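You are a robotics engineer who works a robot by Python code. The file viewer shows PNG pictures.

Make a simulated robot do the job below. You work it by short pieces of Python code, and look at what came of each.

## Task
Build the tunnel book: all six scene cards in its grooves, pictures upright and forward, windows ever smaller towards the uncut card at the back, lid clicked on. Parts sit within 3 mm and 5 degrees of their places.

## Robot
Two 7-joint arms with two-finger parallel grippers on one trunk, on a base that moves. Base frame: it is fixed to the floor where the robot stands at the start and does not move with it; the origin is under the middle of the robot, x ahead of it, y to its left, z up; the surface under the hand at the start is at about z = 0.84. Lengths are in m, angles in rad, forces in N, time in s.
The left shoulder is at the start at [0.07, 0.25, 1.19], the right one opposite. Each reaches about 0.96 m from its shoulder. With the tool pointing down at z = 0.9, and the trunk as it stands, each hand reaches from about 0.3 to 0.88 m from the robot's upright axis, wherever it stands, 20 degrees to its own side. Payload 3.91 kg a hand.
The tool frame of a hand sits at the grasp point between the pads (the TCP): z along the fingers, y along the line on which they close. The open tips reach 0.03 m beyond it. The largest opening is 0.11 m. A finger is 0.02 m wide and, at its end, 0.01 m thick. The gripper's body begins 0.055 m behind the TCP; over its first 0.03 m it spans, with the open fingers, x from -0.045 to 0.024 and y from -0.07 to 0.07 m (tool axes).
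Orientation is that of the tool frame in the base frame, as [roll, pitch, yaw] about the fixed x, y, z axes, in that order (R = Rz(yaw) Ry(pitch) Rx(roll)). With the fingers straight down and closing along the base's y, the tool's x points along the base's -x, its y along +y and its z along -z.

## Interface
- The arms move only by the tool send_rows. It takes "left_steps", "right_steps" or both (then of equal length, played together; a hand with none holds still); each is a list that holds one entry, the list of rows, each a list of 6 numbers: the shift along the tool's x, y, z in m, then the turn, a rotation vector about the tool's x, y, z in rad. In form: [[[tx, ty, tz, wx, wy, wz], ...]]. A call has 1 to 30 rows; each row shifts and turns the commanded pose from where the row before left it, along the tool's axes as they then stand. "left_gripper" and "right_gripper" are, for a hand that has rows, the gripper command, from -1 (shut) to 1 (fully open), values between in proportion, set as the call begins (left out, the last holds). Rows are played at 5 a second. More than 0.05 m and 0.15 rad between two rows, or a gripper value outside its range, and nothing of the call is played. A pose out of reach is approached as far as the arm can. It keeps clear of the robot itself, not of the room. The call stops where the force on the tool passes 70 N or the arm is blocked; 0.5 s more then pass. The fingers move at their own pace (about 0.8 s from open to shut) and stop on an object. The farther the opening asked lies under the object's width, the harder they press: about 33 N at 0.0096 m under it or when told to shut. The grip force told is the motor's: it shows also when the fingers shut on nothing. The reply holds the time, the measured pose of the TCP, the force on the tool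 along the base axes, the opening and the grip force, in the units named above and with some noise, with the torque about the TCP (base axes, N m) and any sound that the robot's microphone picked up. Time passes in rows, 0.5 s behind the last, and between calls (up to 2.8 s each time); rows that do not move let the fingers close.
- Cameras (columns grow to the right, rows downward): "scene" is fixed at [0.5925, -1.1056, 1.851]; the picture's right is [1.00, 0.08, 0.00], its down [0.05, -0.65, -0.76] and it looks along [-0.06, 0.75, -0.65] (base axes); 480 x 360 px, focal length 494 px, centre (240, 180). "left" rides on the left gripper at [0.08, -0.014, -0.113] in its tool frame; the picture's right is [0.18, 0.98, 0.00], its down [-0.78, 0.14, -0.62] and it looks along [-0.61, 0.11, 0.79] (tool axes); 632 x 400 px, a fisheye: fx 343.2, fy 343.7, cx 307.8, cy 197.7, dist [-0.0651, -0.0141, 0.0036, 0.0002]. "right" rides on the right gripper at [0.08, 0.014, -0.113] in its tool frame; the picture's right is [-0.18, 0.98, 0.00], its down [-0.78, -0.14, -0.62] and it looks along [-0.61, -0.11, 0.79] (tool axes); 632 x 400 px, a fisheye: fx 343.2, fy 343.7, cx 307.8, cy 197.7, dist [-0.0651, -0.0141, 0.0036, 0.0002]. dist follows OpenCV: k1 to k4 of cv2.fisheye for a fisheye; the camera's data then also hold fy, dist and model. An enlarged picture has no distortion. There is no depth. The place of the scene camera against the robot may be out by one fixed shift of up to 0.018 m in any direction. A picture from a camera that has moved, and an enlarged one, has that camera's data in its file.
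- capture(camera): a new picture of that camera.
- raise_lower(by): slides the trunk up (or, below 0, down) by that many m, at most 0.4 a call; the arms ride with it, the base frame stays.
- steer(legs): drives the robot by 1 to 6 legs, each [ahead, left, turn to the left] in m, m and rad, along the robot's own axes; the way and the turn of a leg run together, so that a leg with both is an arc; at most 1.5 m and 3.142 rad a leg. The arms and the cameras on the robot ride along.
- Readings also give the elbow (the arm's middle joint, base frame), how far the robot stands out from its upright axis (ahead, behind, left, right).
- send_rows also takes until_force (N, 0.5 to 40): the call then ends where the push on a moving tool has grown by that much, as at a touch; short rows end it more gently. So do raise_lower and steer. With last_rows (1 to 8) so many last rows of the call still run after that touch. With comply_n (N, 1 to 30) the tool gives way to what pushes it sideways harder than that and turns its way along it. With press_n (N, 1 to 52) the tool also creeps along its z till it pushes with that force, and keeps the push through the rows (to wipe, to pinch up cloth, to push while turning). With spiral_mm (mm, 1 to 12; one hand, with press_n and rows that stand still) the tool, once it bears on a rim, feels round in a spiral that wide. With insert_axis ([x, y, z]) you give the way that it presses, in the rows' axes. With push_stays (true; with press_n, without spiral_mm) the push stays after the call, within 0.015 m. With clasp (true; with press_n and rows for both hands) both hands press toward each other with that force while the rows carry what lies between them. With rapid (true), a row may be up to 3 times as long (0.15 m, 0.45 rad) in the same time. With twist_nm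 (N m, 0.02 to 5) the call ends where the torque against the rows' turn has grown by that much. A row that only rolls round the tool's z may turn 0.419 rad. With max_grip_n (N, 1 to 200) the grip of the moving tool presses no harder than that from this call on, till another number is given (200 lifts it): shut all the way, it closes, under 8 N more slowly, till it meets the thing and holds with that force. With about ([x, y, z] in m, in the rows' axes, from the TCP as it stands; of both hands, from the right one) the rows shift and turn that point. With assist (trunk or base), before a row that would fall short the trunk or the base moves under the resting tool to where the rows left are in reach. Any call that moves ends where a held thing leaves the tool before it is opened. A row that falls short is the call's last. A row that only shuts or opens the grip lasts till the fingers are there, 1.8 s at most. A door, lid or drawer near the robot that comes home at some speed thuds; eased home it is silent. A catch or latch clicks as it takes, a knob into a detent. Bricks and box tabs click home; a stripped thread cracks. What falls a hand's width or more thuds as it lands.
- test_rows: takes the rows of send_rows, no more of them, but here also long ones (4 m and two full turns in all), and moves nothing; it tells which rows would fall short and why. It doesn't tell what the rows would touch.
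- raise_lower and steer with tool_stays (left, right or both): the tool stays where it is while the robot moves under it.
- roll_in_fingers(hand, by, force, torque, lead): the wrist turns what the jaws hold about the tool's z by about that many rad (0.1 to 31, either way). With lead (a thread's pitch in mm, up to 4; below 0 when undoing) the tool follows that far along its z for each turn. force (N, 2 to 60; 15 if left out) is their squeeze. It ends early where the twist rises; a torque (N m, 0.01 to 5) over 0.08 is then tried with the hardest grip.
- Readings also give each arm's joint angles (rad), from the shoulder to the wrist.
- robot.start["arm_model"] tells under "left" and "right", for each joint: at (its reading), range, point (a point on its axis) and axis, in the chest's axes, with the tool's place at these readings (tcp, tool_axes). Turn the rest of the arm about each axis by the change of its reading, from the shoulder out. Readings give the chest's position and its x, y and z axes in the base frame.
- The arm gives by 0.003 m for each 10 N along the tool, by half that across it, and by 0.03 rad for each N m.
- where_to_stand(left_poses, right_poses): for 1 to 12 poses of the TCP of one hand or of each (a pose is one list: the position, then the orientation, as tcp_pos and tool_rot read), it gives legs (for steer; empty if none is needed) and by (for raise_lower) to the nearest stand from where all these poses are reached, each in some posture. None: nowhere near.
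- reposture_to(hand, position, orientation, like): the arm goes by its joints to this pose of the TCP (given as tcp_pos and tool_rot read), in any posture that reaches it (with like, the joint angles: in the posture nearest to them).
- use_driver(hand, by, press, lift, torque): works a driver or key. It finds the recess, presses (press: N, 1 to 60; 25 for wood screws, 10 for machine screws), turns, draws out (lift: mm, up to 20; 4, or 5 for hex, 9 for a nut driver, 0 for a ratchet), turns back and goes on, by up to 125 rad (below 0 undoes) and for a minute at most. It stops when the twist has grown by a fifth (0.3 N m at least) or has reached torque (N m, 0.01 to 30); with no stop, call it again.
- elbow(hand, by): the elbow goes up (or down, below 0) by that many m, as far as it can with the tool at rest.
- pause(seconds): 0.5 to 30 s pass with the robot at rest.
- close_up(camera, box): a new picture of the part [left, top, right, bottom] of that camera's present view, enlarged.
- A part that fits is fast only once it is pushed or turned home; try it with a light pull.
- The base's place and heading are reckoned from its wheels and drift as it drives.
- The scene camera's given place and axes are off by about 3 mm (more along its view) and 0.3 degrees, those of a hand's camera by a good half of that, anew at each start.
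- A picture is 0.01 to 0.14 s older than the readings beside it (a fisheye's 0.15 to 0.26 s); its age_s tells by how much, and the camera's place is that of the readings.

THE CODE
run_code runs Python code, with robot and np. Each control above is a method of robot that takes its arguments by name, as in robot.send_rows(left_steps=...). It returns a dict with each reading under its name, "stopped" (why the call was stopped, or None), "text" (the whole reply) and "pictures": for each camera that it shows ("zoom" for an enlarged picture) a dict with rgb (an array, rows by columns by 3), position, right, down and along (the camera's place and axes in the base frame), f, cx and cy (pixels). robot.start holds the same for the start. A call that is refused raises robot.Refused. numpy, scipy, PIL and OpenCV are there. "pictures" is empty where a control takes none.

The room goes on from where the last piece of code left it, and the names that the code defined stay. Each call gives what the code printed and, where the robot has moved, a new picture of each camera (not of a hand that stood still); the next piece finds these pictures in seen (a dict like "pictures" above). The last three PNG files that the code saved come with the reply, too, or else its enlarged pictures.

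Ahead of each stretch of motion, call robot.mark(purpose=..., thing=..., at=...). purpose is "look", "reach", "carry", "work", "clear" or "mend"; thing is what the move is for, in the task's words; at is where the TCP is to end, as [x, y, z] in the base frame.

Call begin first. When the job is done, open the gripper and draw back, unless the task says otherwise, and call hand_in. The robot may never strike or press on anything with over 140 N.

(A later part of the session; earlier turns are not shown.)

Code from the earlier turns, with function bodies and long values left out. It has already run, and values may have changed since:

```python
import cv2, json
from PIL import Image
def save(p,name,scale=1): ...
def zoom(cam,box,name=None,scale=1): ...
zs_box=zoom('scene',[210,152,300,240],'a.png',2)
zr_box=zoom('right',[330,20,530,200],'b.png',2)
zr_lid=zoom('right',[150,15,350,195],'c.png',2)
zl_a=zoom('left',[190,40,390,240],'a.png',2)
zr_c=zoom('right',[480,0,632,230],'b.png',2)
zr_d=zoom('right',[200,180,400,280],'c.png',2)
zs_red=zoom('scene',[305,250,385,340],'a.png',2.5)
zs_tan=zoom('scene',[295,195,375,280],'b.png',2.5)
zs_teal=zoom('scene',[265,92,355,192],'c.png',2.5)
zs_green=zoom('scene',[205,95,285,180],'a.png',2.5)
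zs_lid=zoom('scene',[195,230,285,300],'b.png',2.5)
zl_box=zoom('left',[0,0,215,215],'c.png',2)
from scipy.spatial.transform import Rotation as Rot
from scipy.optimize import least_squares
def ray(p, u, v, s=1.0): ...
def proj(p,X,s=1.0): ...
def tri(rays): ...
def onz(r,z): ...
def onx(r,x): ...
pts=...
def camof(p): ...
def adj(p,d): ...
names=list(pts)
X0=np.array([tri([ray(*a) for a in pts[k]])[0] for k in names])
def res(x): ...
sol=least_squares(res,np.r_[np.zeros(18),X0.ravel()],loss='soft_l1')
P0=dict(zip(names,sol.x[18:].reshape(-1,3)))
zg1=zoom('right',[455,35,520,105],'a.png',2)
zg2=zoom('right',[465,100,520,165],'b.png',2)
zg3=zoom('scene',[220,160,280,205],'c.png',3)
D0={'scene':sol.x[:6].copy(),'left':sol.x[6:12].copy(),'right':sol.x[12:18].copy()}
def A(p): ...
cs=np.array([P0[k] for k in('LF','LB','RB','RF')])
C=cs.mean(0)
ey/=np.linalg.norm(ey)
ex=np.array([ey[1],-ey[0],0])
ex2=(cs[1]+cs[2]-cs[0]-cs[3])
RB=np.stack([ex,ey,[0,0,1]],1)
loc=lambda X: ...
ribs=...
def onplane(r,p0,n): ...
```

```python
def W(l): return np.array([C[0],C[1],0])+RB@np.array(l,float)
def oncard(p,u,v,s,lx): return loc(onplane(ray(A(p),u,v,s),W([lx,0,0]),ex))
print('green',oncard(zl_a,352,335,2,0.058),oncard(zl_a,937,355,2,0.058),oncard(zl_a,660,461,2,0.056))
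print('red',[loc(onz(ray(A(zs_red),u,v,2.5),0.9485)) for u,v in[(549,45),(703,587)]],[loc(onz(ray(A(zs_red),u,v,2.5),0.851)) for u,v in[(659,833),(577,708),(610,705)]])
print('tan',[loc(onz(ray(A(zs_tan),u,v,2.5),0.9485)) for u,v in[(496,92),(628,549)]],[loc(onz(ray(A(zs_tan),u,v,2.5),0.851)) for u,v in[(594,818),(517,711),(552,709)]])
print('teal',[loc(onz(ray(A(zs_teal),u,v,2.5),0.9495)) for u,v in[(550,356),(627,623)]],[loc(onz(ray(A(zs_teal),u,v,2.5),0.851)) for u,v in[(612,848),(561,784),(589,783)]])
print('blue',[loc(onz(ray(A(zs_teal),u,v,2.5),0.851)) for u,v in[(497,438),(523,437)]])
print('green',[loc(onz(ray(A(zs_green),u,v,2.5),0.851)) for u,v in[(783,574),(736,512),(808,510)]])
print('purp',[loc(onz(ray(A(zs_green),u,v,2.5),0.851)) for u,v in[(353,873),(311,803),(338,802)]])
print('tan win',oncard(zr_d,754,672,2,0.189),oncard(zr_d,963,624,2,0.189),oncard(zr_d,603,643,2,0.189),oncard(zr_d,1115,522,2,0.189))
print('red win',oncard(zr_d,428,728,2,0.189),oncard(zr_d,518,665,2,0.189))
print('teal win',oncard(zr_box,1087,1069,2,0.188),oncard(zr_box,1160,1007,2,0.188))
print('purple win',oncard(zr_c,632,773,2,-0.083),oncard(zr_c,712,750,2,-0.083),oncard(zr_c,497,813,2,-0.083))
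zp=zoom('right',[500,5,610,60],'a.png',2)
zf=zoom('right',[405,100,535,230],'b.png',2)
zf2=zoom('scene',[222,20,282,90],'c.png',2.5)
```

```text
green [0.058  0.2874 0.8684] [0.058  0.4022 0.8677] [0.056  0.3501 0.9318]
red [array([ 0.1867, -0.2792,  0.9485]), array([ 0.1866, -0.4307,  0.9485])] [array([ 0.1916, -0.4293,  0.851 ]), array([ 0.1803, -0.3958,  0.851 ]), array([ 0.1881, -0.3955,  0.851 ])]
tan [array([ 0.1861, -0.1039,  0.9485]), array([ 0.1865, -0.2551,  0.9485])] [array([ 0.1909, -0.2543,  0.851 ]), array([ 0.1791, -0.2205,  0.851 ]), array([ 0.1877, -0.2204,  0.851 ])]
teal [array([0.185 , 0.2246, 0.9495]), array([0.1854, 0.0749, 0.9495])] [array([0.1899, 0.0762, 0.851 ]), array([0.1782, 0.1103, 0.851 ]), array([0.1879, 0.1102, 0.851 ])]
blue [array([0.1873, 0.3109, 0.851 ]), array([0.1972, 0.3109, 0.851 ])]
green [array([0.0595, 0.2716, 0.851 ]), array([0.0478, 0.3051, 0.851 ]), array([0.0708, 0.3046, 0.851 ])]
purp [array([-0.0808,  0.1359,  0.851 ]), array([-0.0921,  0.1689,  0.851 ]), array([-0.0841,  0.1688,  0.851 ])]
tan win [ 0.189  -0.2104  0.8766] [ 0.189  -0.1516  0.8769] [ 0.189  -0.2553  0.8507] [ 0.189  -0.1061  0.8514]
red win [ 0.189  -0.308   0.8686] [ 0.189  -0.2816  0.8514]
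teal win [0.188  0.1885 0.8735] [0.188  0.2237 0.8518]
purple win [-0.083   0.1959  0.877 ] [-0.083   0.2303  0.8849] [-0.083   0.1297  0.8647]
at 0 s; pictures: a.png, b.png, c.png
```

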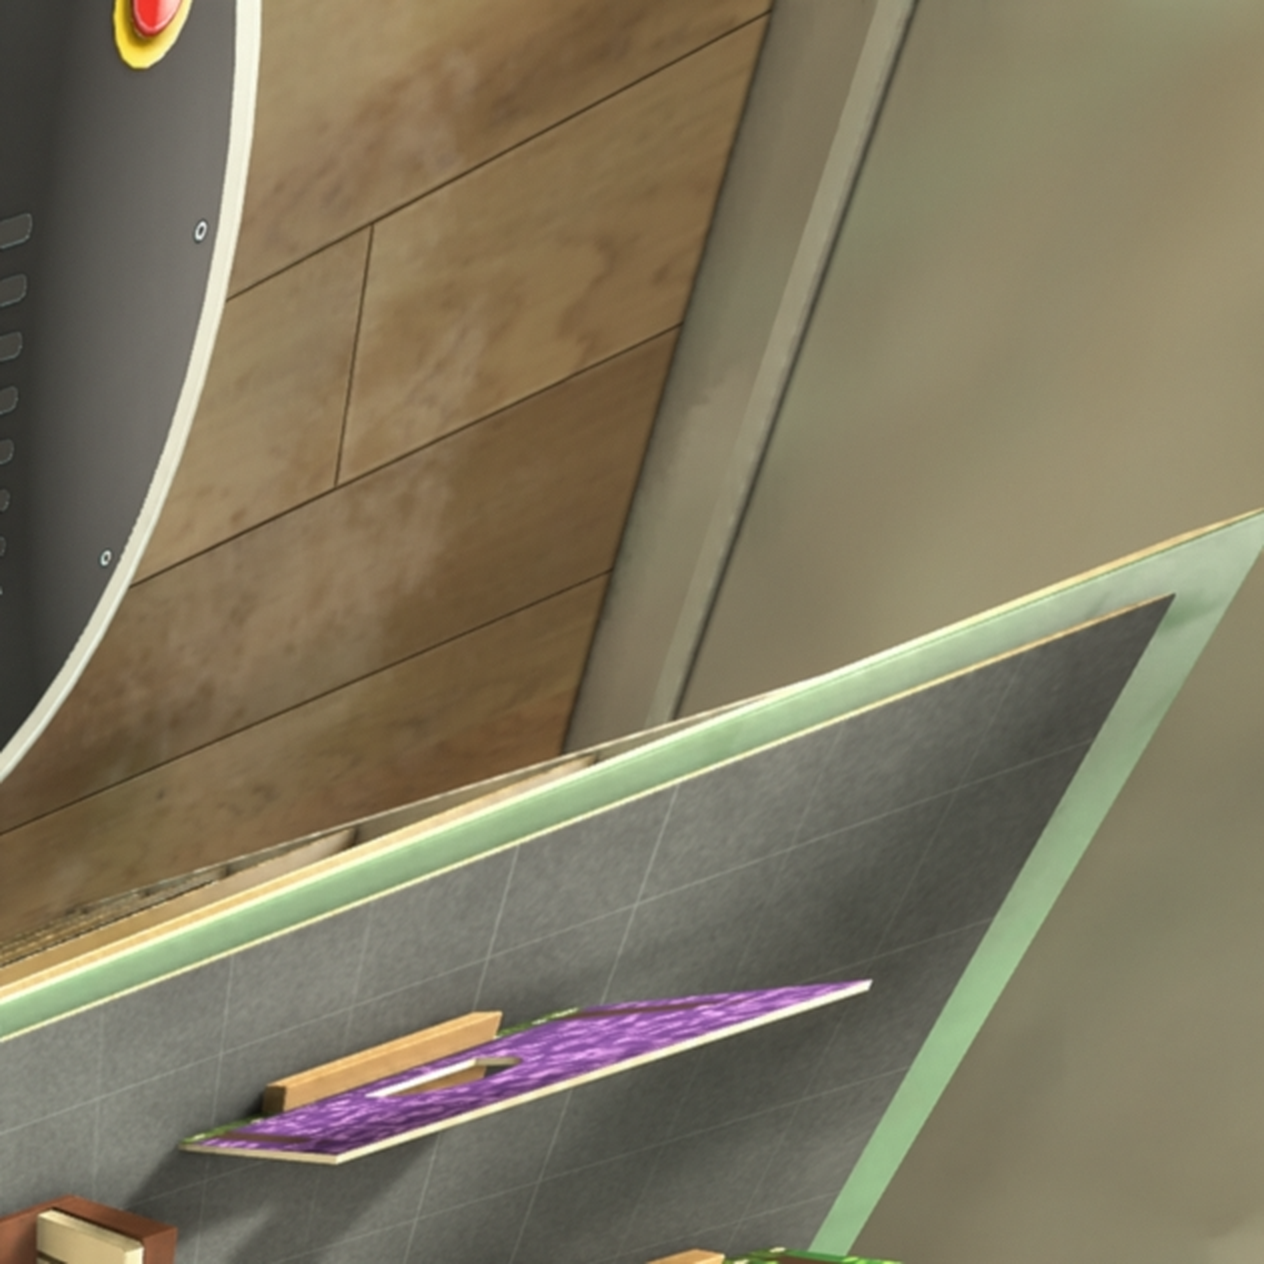

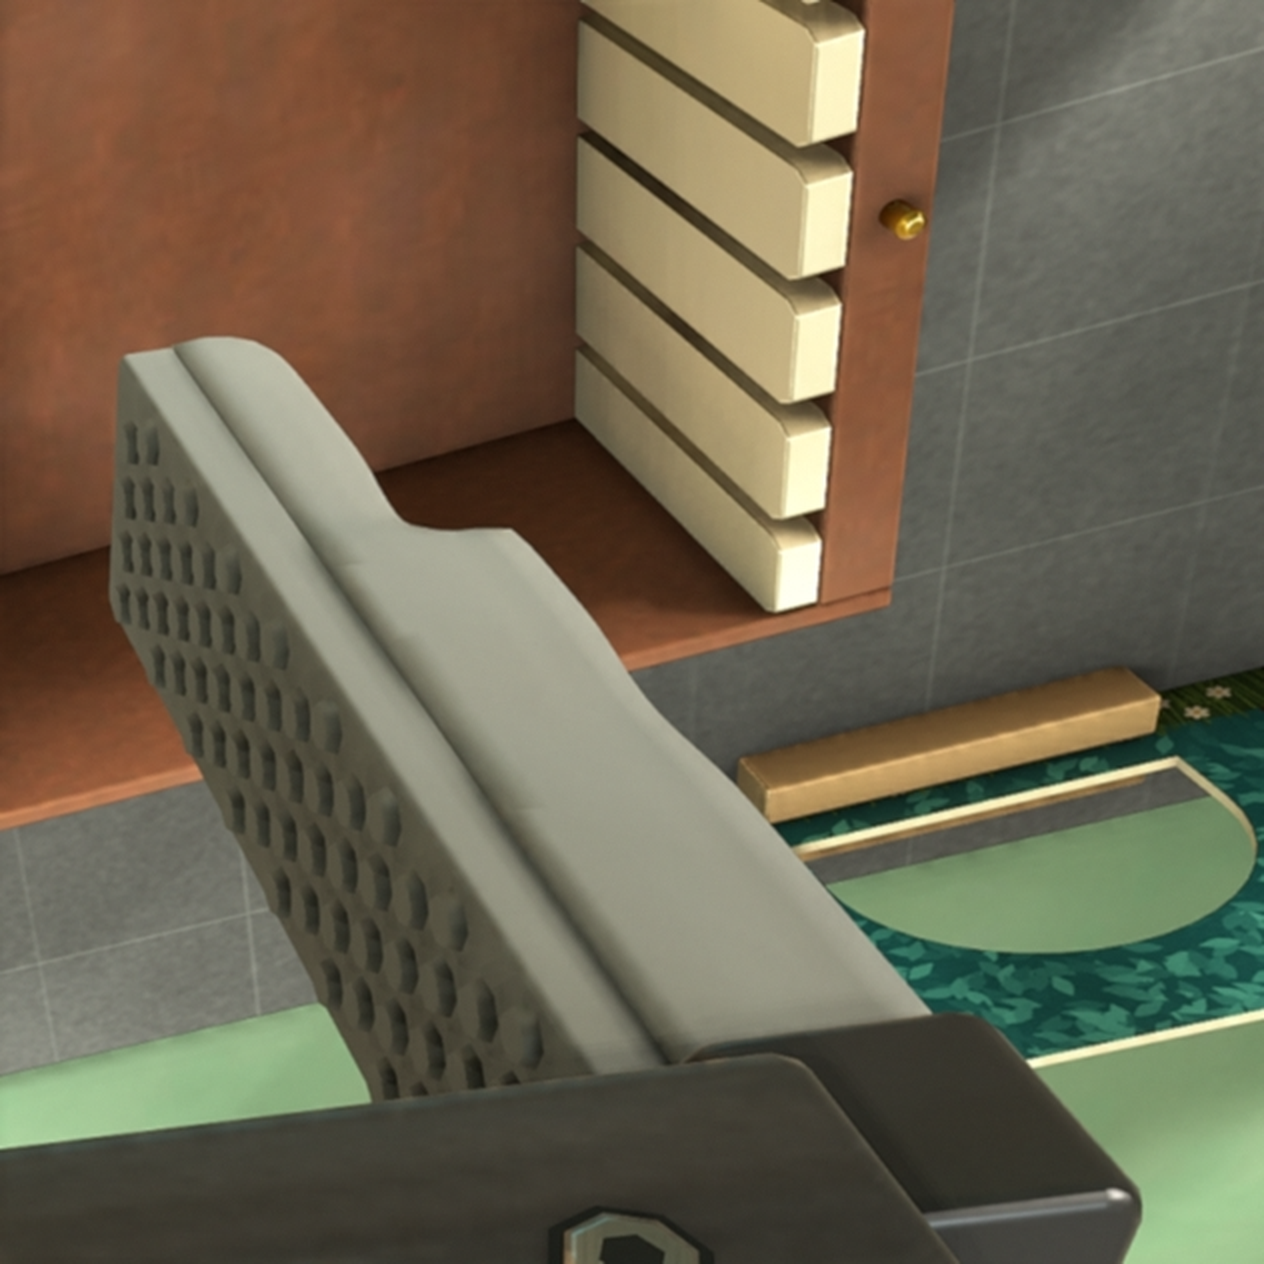

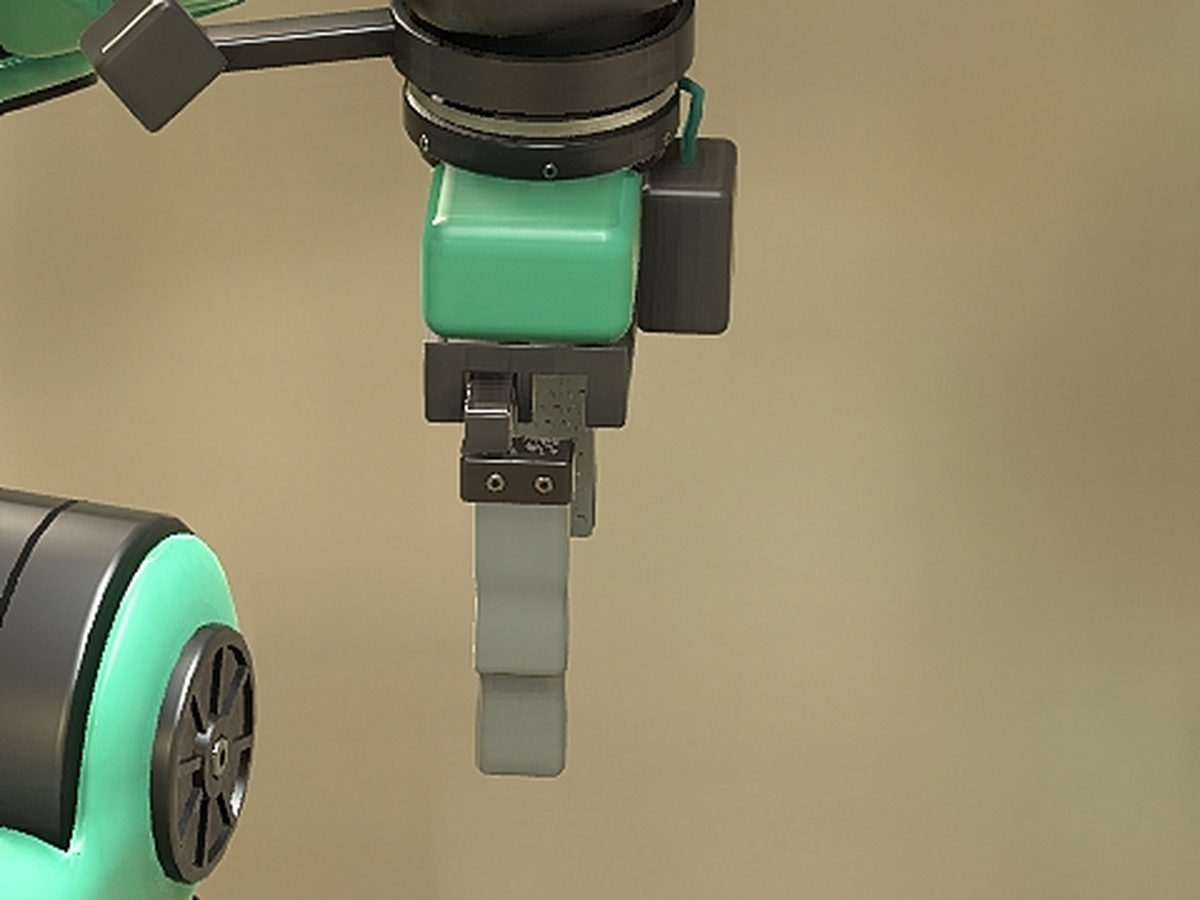

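```python
from scipy.spatial.transform import Slerp
from scipy.interpolate import CubicSpline, PchipInterpolator
st=robot.start
def pose(r,h): return np.array(r[h+'_tcp_pos'],float), Rot.from_euler('xyz',r[h+'_tool_rot'])
# finger shape
p_,R_=pose(st,'right')
for u,v in[(123,357),(250,340),(410,525),(510,530),(640,700)]:
    X=onplane(ray(zf,u,v,2),p_+R_.apply([0.01,0,0]),R_.apply([1,0,0])); print(R_.inv().apply(X-p_))
YAW=np.arctan2(ex[1],ex[0]); print(YAW)
def Rdown(a):  # fingers down, tool x at heading a
    return Rot.from_euler('xyz',[np.pi,0,a])
cmd={h:(pose(st,h)[0],Rdown(np.pi)) for h in('left','right')}
last=st
def rows_from(poses,p,R):
    out=[]
    for q,Q in poses:
        out.append(list(R.inv().apply(q-p))+list((R.inv()*Q).as_rotvec())); p,R=q,Q
    return [[float(x) for x in r] for r in out]
def heading(R):
    x=R.apply([1,0,0]); return np.arctan2(x[1],x[0])
def smooth_path(pts,rad=0.04,n=400):
    # polyline with rounded corners -> dense points
    pts=[np.array(p,float) for p in pts]; out=[pts[0]]
    for i in range(1,len(pts)-1):
        a,b,c=pts[i-1],pts[i],pts[i+1]
        r=rad[i-1] if hasattr(rad,'__len__') else rad
        la,lc=np.linalg.norm(a-b),np.linalg.norm(c-b)
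        s=b+(a-b)/la*min(r,la*(0.5 if i>1 else 1)); e=b+(c-b)/lc*min(r,lc*(0.5 if i<len(pts)-2 else 1))
        for t in np.linspace(0,1,20): out.append((1-t)**2*s+2*t*(1-t)*b+t*t*e)
    out.append(pts[-1]); out=np.array(out)
    d=np.r_[0,np.cumsum(np.linalg.norm(np.diff(out,axis=0),axis=1))]
    s=np.linspace(0,d[-1],n)
    return np.stack([np.interp(s,d,out[:,k]) for k in range(3)],1),d[-1]
def ease(t,a=0.25):
    t=np.clip(t,0,1); v=1/(1-a)
    return np.where(t<a,v*t*t/(2*a),np.where(t>1-a,1-v*(1-t)**2/(2*a),v*(t-a/2)))
def plan(h,wps,Rend=None,n=None,turn=None,rad=0.04,tw=(0,1),vmax=0.04,start=None):
    p,R=start or cmd[h]
    P,L=smooth_path([p]+list(wps),rad)
    Rend=R if Rend is None else Rend
    if turn is None: turn=(heading(Rend)-heading(R)+np.pi)%(2*np.pi)-np.pi
    rest=(Rend*(Rot.from_rotvec([0,0,turn])*R).inv()).as_rotvec()
    if n is None: n=int(max(2,np.ceil(L/vmax/0.75),np.ceil(abs(turn)/0.14/0.8/(tw[1]-tw[0]))))
    out=[]
    for i in range(1,n+1):
        s=float(ease(i/n)); q=np.array([np.interp(s*(len(P)-1),np.arange(len(P)),P[:,k]) for k in range(3)])
        u=float(ease((i/n-tw[0])/(tw[1]-tw[0]),0.2))
        out.append((q,Rot.from_rotvec(rest*u)*Rot.from_rotvec([0,0,turn*u])*R))
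    return out
def show(r,hs=('left','right')):
    print('t',r['time_s'],'stopped',r['stopped'])
    for h in hs:
        if h+'_tcp_pos' not in r: continue
        p,R=pose(r,h)
        print(h,'loc',loc(p),'err(mm,box)',(p-cmd[h][0])@RB*1000,'rot err(mrad,box)',(R*cmd[h][1].inv()).as_rotvec()@RB*1000,'\n   F',r.get(h+'_ft_force'),'T',r.get(h+'_ft_torque'),'gap',r.get(h+'_finger_gap'),'grip',r.get(h+'_gripper_force'),'q',r.get(h+'_joint angles'))
    for l in r['text'].split('\n'):
        if not l.startswith(('left_','right_','time_s','trunk','stands','chest axes')): print('  ',l)
def go(L=None,R=None,lg=None,rg=None,**kw):
    global last
    n=max(len(L or []),len(R or [])); a={}
    for h,ps,g in(('left',L,lg),('right',R,rg)):
        if ps:
            ps=list(ps)+[ps[-1]]*(n-len(ps))
            a[h+'_steps']=[rows_from(ps,*cmd[h])]
            if g is not None: a[h+'_gripper']=float(g)
    r=robot.send_rows(**a,**kw)
    for h,ps in(('left',L),('right',R)):
        if ps: cmd[h]=ps[-1]
    last=r; show(r,[h for h,ps in(('left',L),('right',R)) if ps]); return r
def test(h,ps):
    print(robot.test_rows(**{h+'_steps':[rows_from(ps,*cmd[h])]})['text'])
def gcmd(gap): return gap/0.11*2-1
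RC=Rdown(YAW+np.pi/2); RC2=Rdown(YAW-np.pi/2)
stand={'blue':(0.1985,0.350),'purple':(-0.081,0.210),'tan':(0.190,-0.180),'teal':(0.189,0.150),'red':(0.1905,-0.355),'green':(0.059,0.345)}
groove={k:-0.0003+0.022*(i-2.5) for i,k in enumerate(['green','red','teal','tan','purple','blue'])}
for k in('blue','purple','teal','green'):
    s=stand[k]
    test('left',[(W([*s,1.02]),RC),(W([*s,0.96]),RC),(W([*s,1.09]),RC),(W([groove[k],0,1.09]),RC),(W([groove[k],0,0.968]),RC)])
s=stand['red'];k='red'
test('right',[(W([*s,1.02]),RC),(W([*s,0.96]),RC),(W([*s,1.09]),RC),(W([groove[k],0,1.09]),RC),(W([groove[k],0,0.968]),RC)])
s=stand['tan'];k='tan'
test('right',[(W([*s,1.02]),RC),(W([*s,0.96]),RC),(W([*s,1.1]),RC),(W([0.1,-0.1,1.1]),Rdown(YAW)),(W([groove[k],0,1.09]),RC2),(W([groove[k],0,0.968]),RC2)])
test('right',[(W([*s,1.02]),RC),(W([*s,0.96]),RC),(W([*s,1.1]),RC),(W([0.1,-0.1,1.1]),Rdown(YAW+np.pi)),(W([groove[k],0,1.09]),RC2),(W([groove[k],0,0.968]),RC2)])
```

```text
[0.01   0.0547 0.0279]
[0.01   0.0627 0.0274]
[0.01   0.0635 0.0017]
[ 0.01    0.0681 -0.0005]
[ 0.01    0.0675 -0.0178]
0.14087555706269883
every row is in reach
every row is in reach
every row is in reach
every row is in reach
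every row is in reach
every row is in reach
right hand would fall short: row 5, 6 (row 5: joint 7 at its end (1 is at the shoulder); short by 0.062 m and 0.733 rad; another posture of the arm reaches the last pose; with assist the robot looks for a place from which the rows are in reach)
at 0 s; pictures: scene
```

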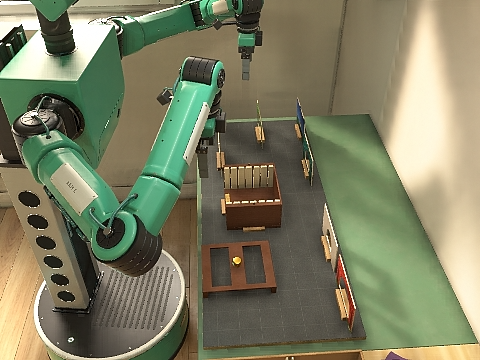

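```python
s=stand['blue']
robot.mark(purpose='reach',thing='uncut blue scene card',at=list(W([*s,0.960])))
r=go(L=plan('left',[W([*s,1.06]),W([*s,1.0])],RC,rad=0.06),lg=gcmd(0.024))
```

```text
t 3.7 stopped None
left loc [0.1978 0.3502 0.9993] err(mm,box) [-0.7054  0.1831 -0.7   ] rot err(mrad,box) [-0.9981 -1.5938  2.3289] 
   F [0.6, 0.2, -1.3] T [0.0, -0.01, -0.03] gap 0.0237 grip 0.1 q [1.461, 0.724, -1.393, 1.389, 1.466, -1.656, -0.775]
   left joints allow a turn about the tool's z of: [2.094, -3.84]
   robot x, y, heading: [-0.003, 0.0012, -0.001]
   chest position: [0.0048, 0.0005, 1.1935]
at 4 s; pictures: scene, left
```

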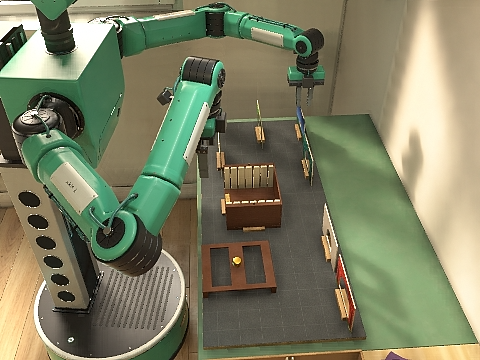

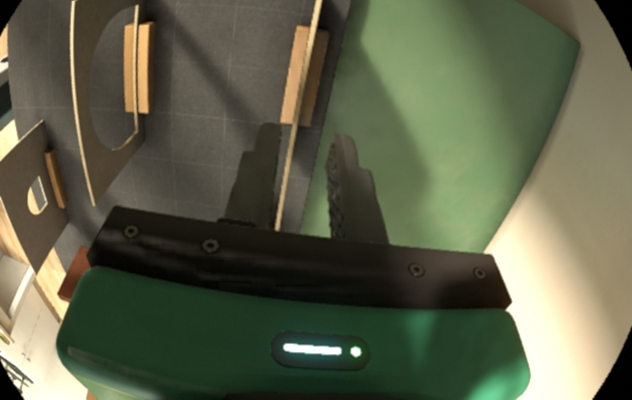

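```python
def overlay(z,segs,name,s=2,pts_=()):
    im=np.array(Image.fromarray(z['rgb']).resize((int(z['rgb'].shape[1]*s),int(z['rgb'].shape[0]*s)),Image.LANCZOS)).copy()
    for a,b,*c in segs:
        uv=proj(z,np.linspace(a,b,12),s)-0.5
        cv2.polylines(im,[np.round(uv*16).astype(np.int32)],False,c[0] if c else (255,0,0),1,cv2.LINE_AA,4)
    Image.fromarray(im).save(name)
DL=D0['left'];DR=D0['right']
z=zoom('left',[220,0,400,240])
s=stand['blue']
overlay(z,[(W([0.1946,0.275,0.95]),W([0.1946,0.425,0.95])),(W([0.1985,0.275,0.851]),W([0.1985,0.425,0.851]),(0,255,0))],'a.png')
print(z['position'],z['f'])
z2=zoom('scene',[280,75,340,150])
overlay(A(z2),[(W([0.1946,0.275,0.95]),W([0.1946,0.425,0.95])),(pose(last,'left')[0],pose(last,'left')[0]+[0,0,-0.03],(0,255,0))],'b.png',2.5)
```

```text
[0.6662 0.3689 1.1142] 767.9
at 4 s; pictures: a.png, b.png
```

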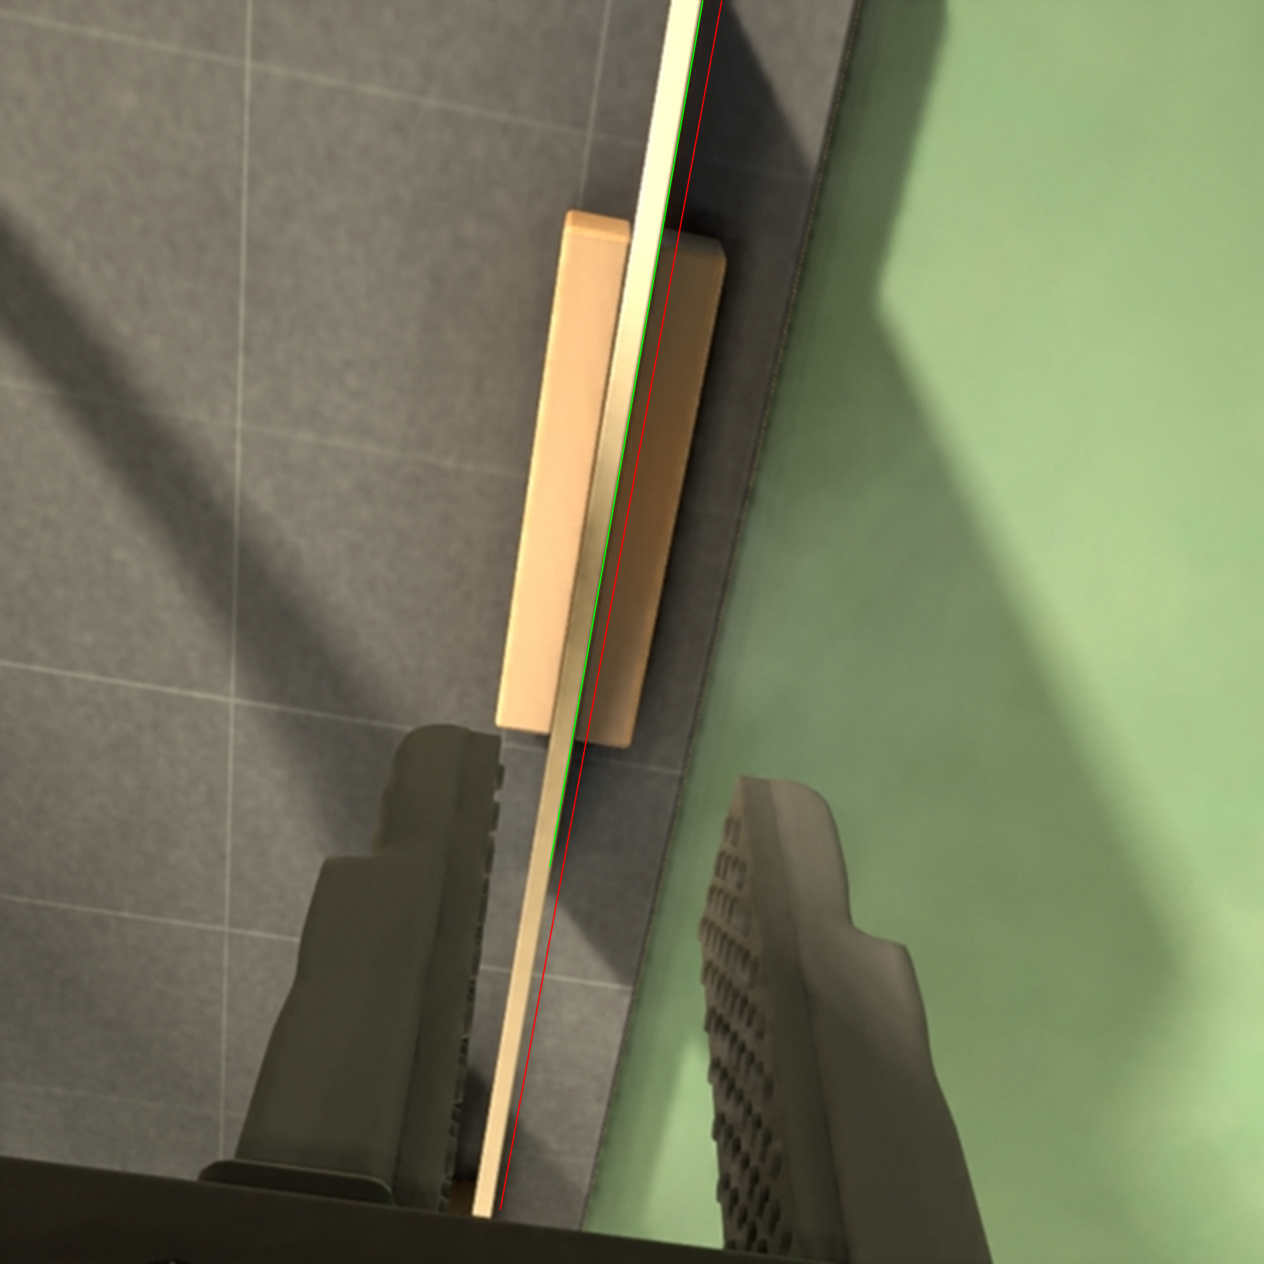

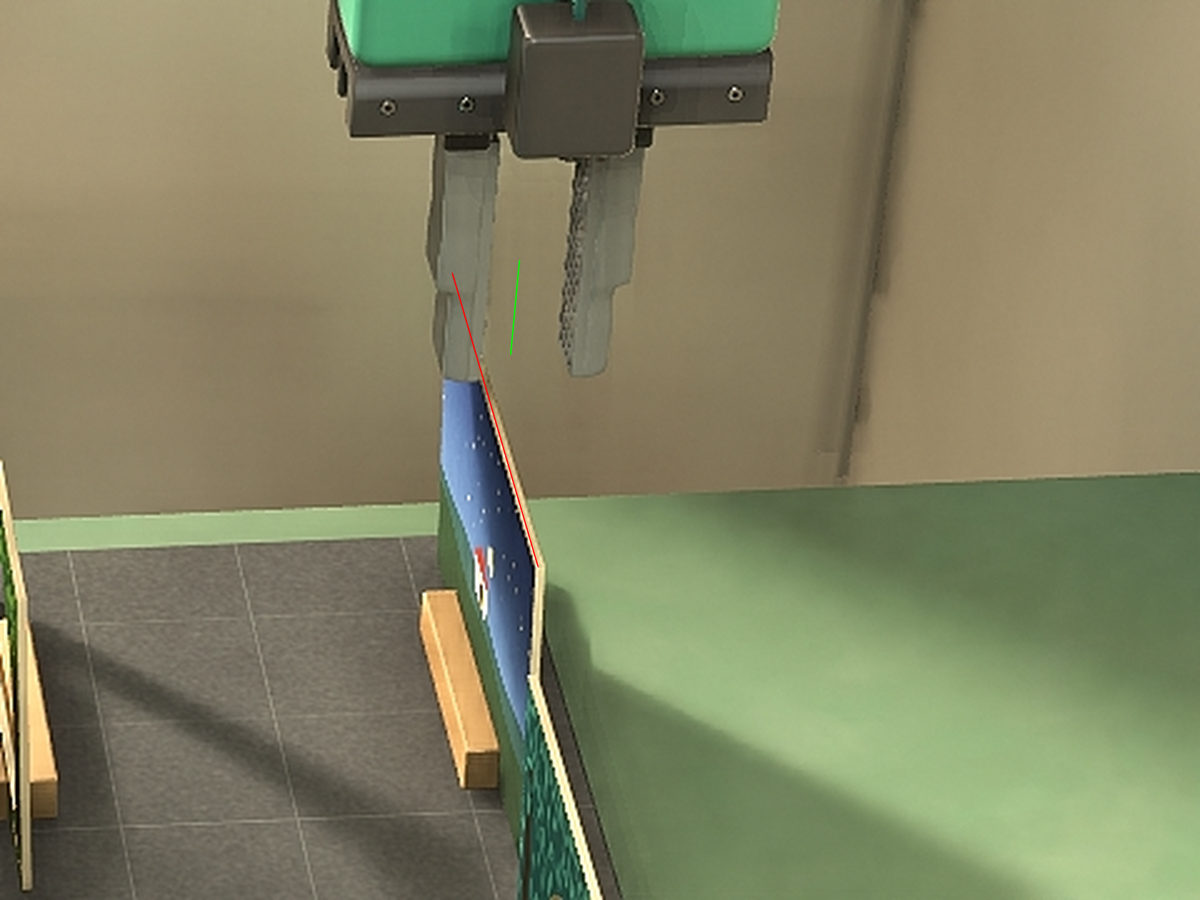

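```python
r=robot.capture(camera='left'); print(r['text'], r['pictures']['left']['position'], seen['left']['position'])
for zz in(0.861,0.864):
    print([loc(onz(ray(z,u,v,2),zz)) for u,v in[(565,233),(725,262),(630,746),(496,724)]])
print([loc(onz(ray(z,u,v,2),0.95)) for u,v in[(670,0),(702,0),(473,1216),(491,1217)]])
cam=np.array(z['position']); 
Rt=cmd['left'][1]
print('cam in tool',Rt.inv().apply(cam-pose(last,'left')[0]))
# finger tips seen from the camera
for u,v in[(500,736),(742,776)]:
    o,d=ray(z,u,v,2); X=onplane((o,d),cam+Rt.apply([-0.07,0,0]),Rt.apply([1,0,0])); print(loc(X),Rt.inv().apply(X-cam))
```

```text
taken [0.6662 0.3689 1.1142] [0.6662 0.3689 1.1142]
[array([0.1839, 0.3872, 0.861 ]), array([0.2079, 0.3876, 0.861 ]), array([0.2084, 0.3081, 0.861 ]), array([0.1841, 0.308 , 0.861 ])]
[array([0.1839, 0.3877, 0.864 ]), array([0.2076, 0.3881, 0.864 ]), array([0.2081, 0.3095, 0.864 ]), array([0.1841, 0.3095, 0.864 ])]
[array([0.1901, 0.422 , 0.95  ]), array([0.1929, 0.4225, 0.95  ]), array([0.1908, 0.2729, 0.95  ]), array([0.1934, 0.2732, 0.95  ])]
cam in tool [ 0.0801 -0.014  -0.1149]
[0.1845 0.3602 0.9717] [-0.07    0.0007  0.1425]
[0.2095 0.3602 0.9717] [-0.07    0.0257  0.1425]
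at 4 s; pictures: none, as the robot has not moved
```

```python
def hold(h,n=1): return [cmd[h]]*n
r=go(L=plan('left',[W([0.1973,0.3485,0.960])],n=4))
r=go(L=hold('left',1),lg=-1)
z=zoom('left',[220,0,400,240],'a.png',2)
print(loc(z['position']))
```

```text
t 4.9 stopped None
left loc [0.1951 0.3495 0.9605] err(mm,box) [-2.2341  0.959   0.5   ] rot err(mrad,box) [-0.9993 -0.5938  2.3284] 
   F [0.4, -0.8, 0.5] T [0.03, 0.02, -0.02] gap 0.0237 grip 0.2 q [1.403, 0.723, -1.401, 1.391, 1.433, -1.6, -0.771]
   left joints allow a turn about the tool's z of: [2.094, -3.84]
   robot x, y, heading: [-0.003, 0.0012, -0.001]
   chest position: [0.0047, 0.0006, 1.1935]
t 5.4 stopped None
left loc [0.1957 0.3487 0.9608] err(mm,box) [-1.6394  0.1677  0.8   ] rot err(mrad,box) [ 1.0019 -1.5915  2.3273] 
   F [0.5, -0.6, -0.2] T [0.01, -0.12, 0.03] gap 0.0013 grip 33.0 q [1.403, 0.723, -1.401, 1.391, 1.433, -1.6, -0.771]
   left joints allow a turn about the tool's z of: [2.094, -3.84]
   robot x, y, heading: [-0.003, 0.0012, -0.001]
   chest position: [0.0049, 0.0006, 1.1935]
[0.1817 0.4298 1.0744]
at 5 s; pictures: scene, left, a.png
```

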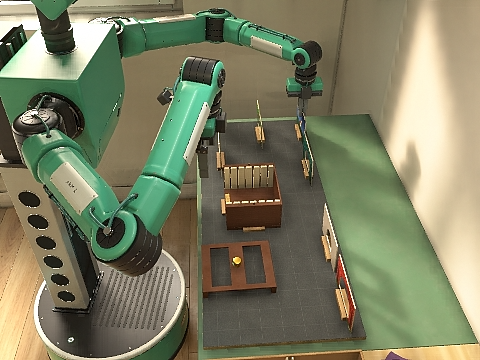

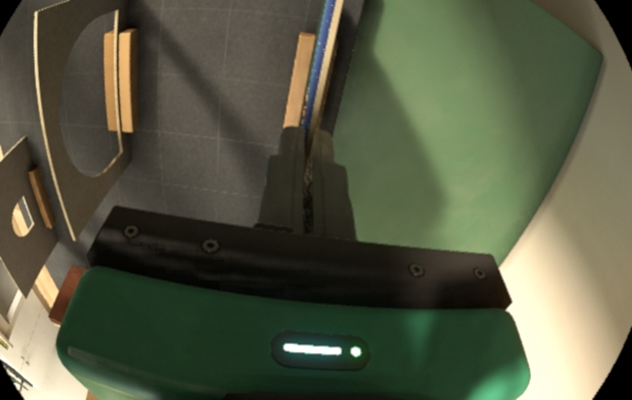

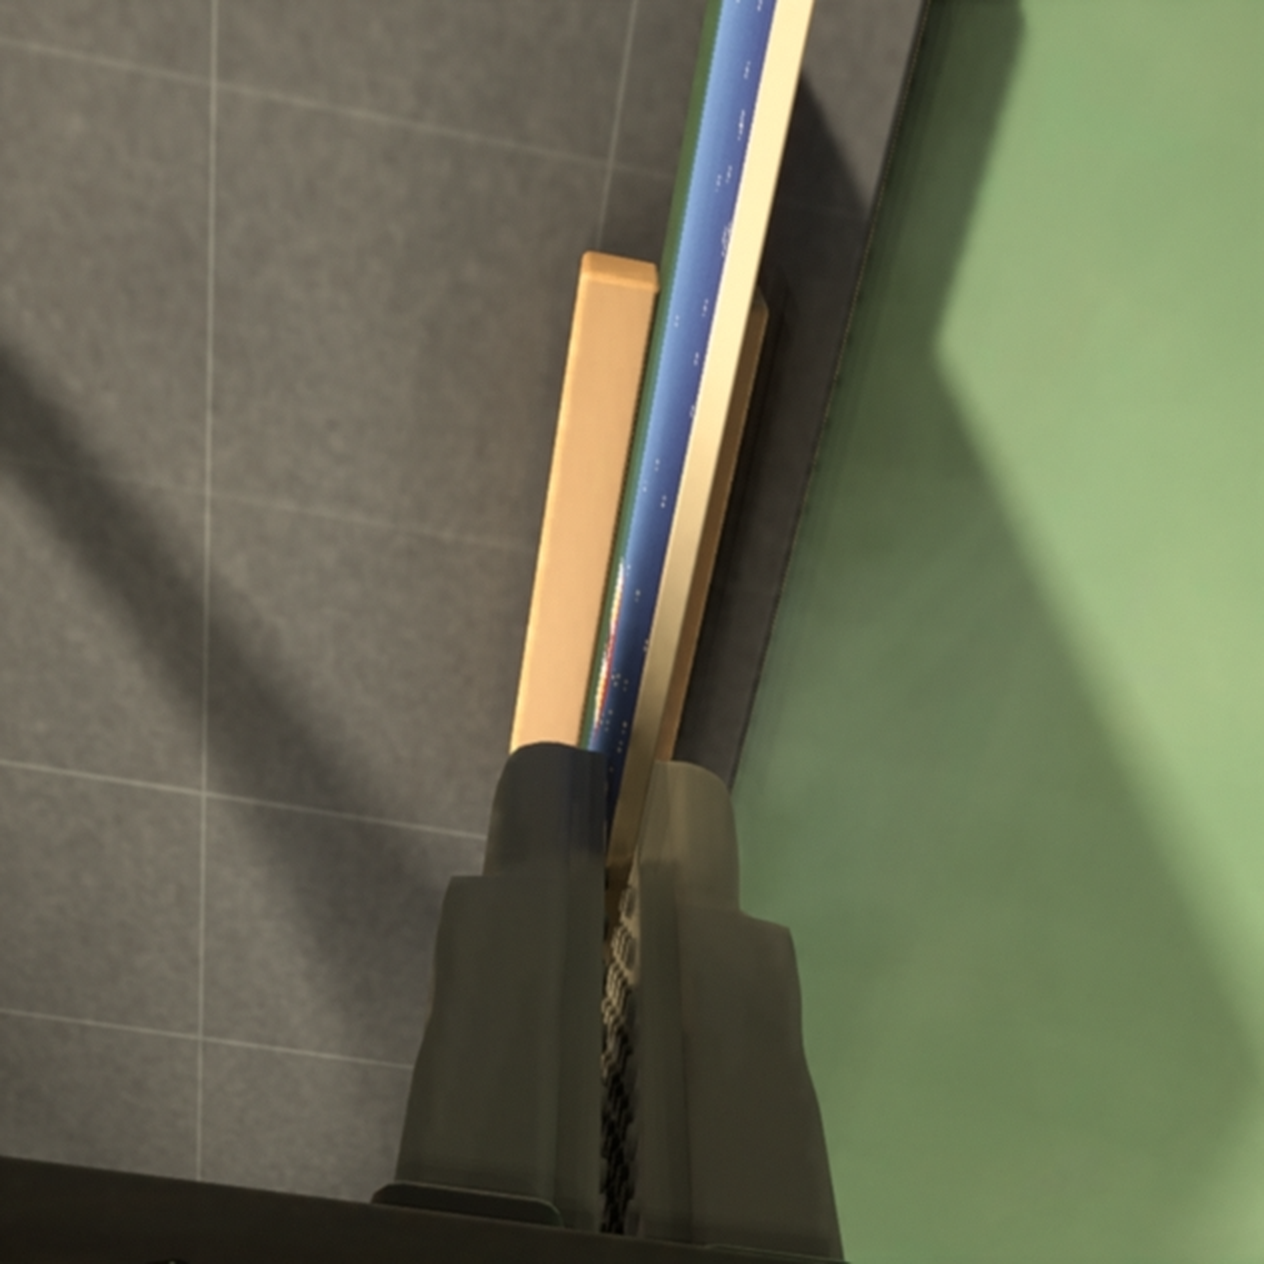

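```python
gx=groove['blue']
robot.mark(purpose='carry',thing='uncut blue scene card into the back groove',at=list(W([gx,0,0.969])))
ps=plan('left',[W([0.1973,0.3485,1.095]),W([gx,0,1.095]),W([gx,0,1.056])],rad=[0.035,0.03],n=18)
r=go(L=ps+[ps[-1]])
zL=zoom('left',[220,0,400,240],'a.png',2)
zS=zoom('scene',[225,130,295,215],'b.png',2.5)
zR=zoom('right',[350,40,560,220],'c.png',2)
print(loc(zL['position']))
```

```text
t 10.1 stopped None
left loc [0.0535 0.0012 1.0553] err(mm,box) [-1.2372  1.1914 -0.7   ] rot err(mrad,box) [ 1.0007 -0.5915  2.3278] 
   F [-0.1, 0.5, 0.7] T [0.01, -0.01, 0.02] gap 0.0013 grip 33.1 q [1.557, 0.103, -1.403, 1.393, 1.524, -1.731, -0.143]
   left joints allow a turn about the tool's z of: [2.793, -3.142]
   robot x, y, heading: [-0.003, 0.0012, -0.001]
   chest position: [0.0056, -0.0009, 1.1929]
[0.0389 0.0806 1.1712]
at 10 s; pictures: scene, left, a.png, b.png, c.png
```

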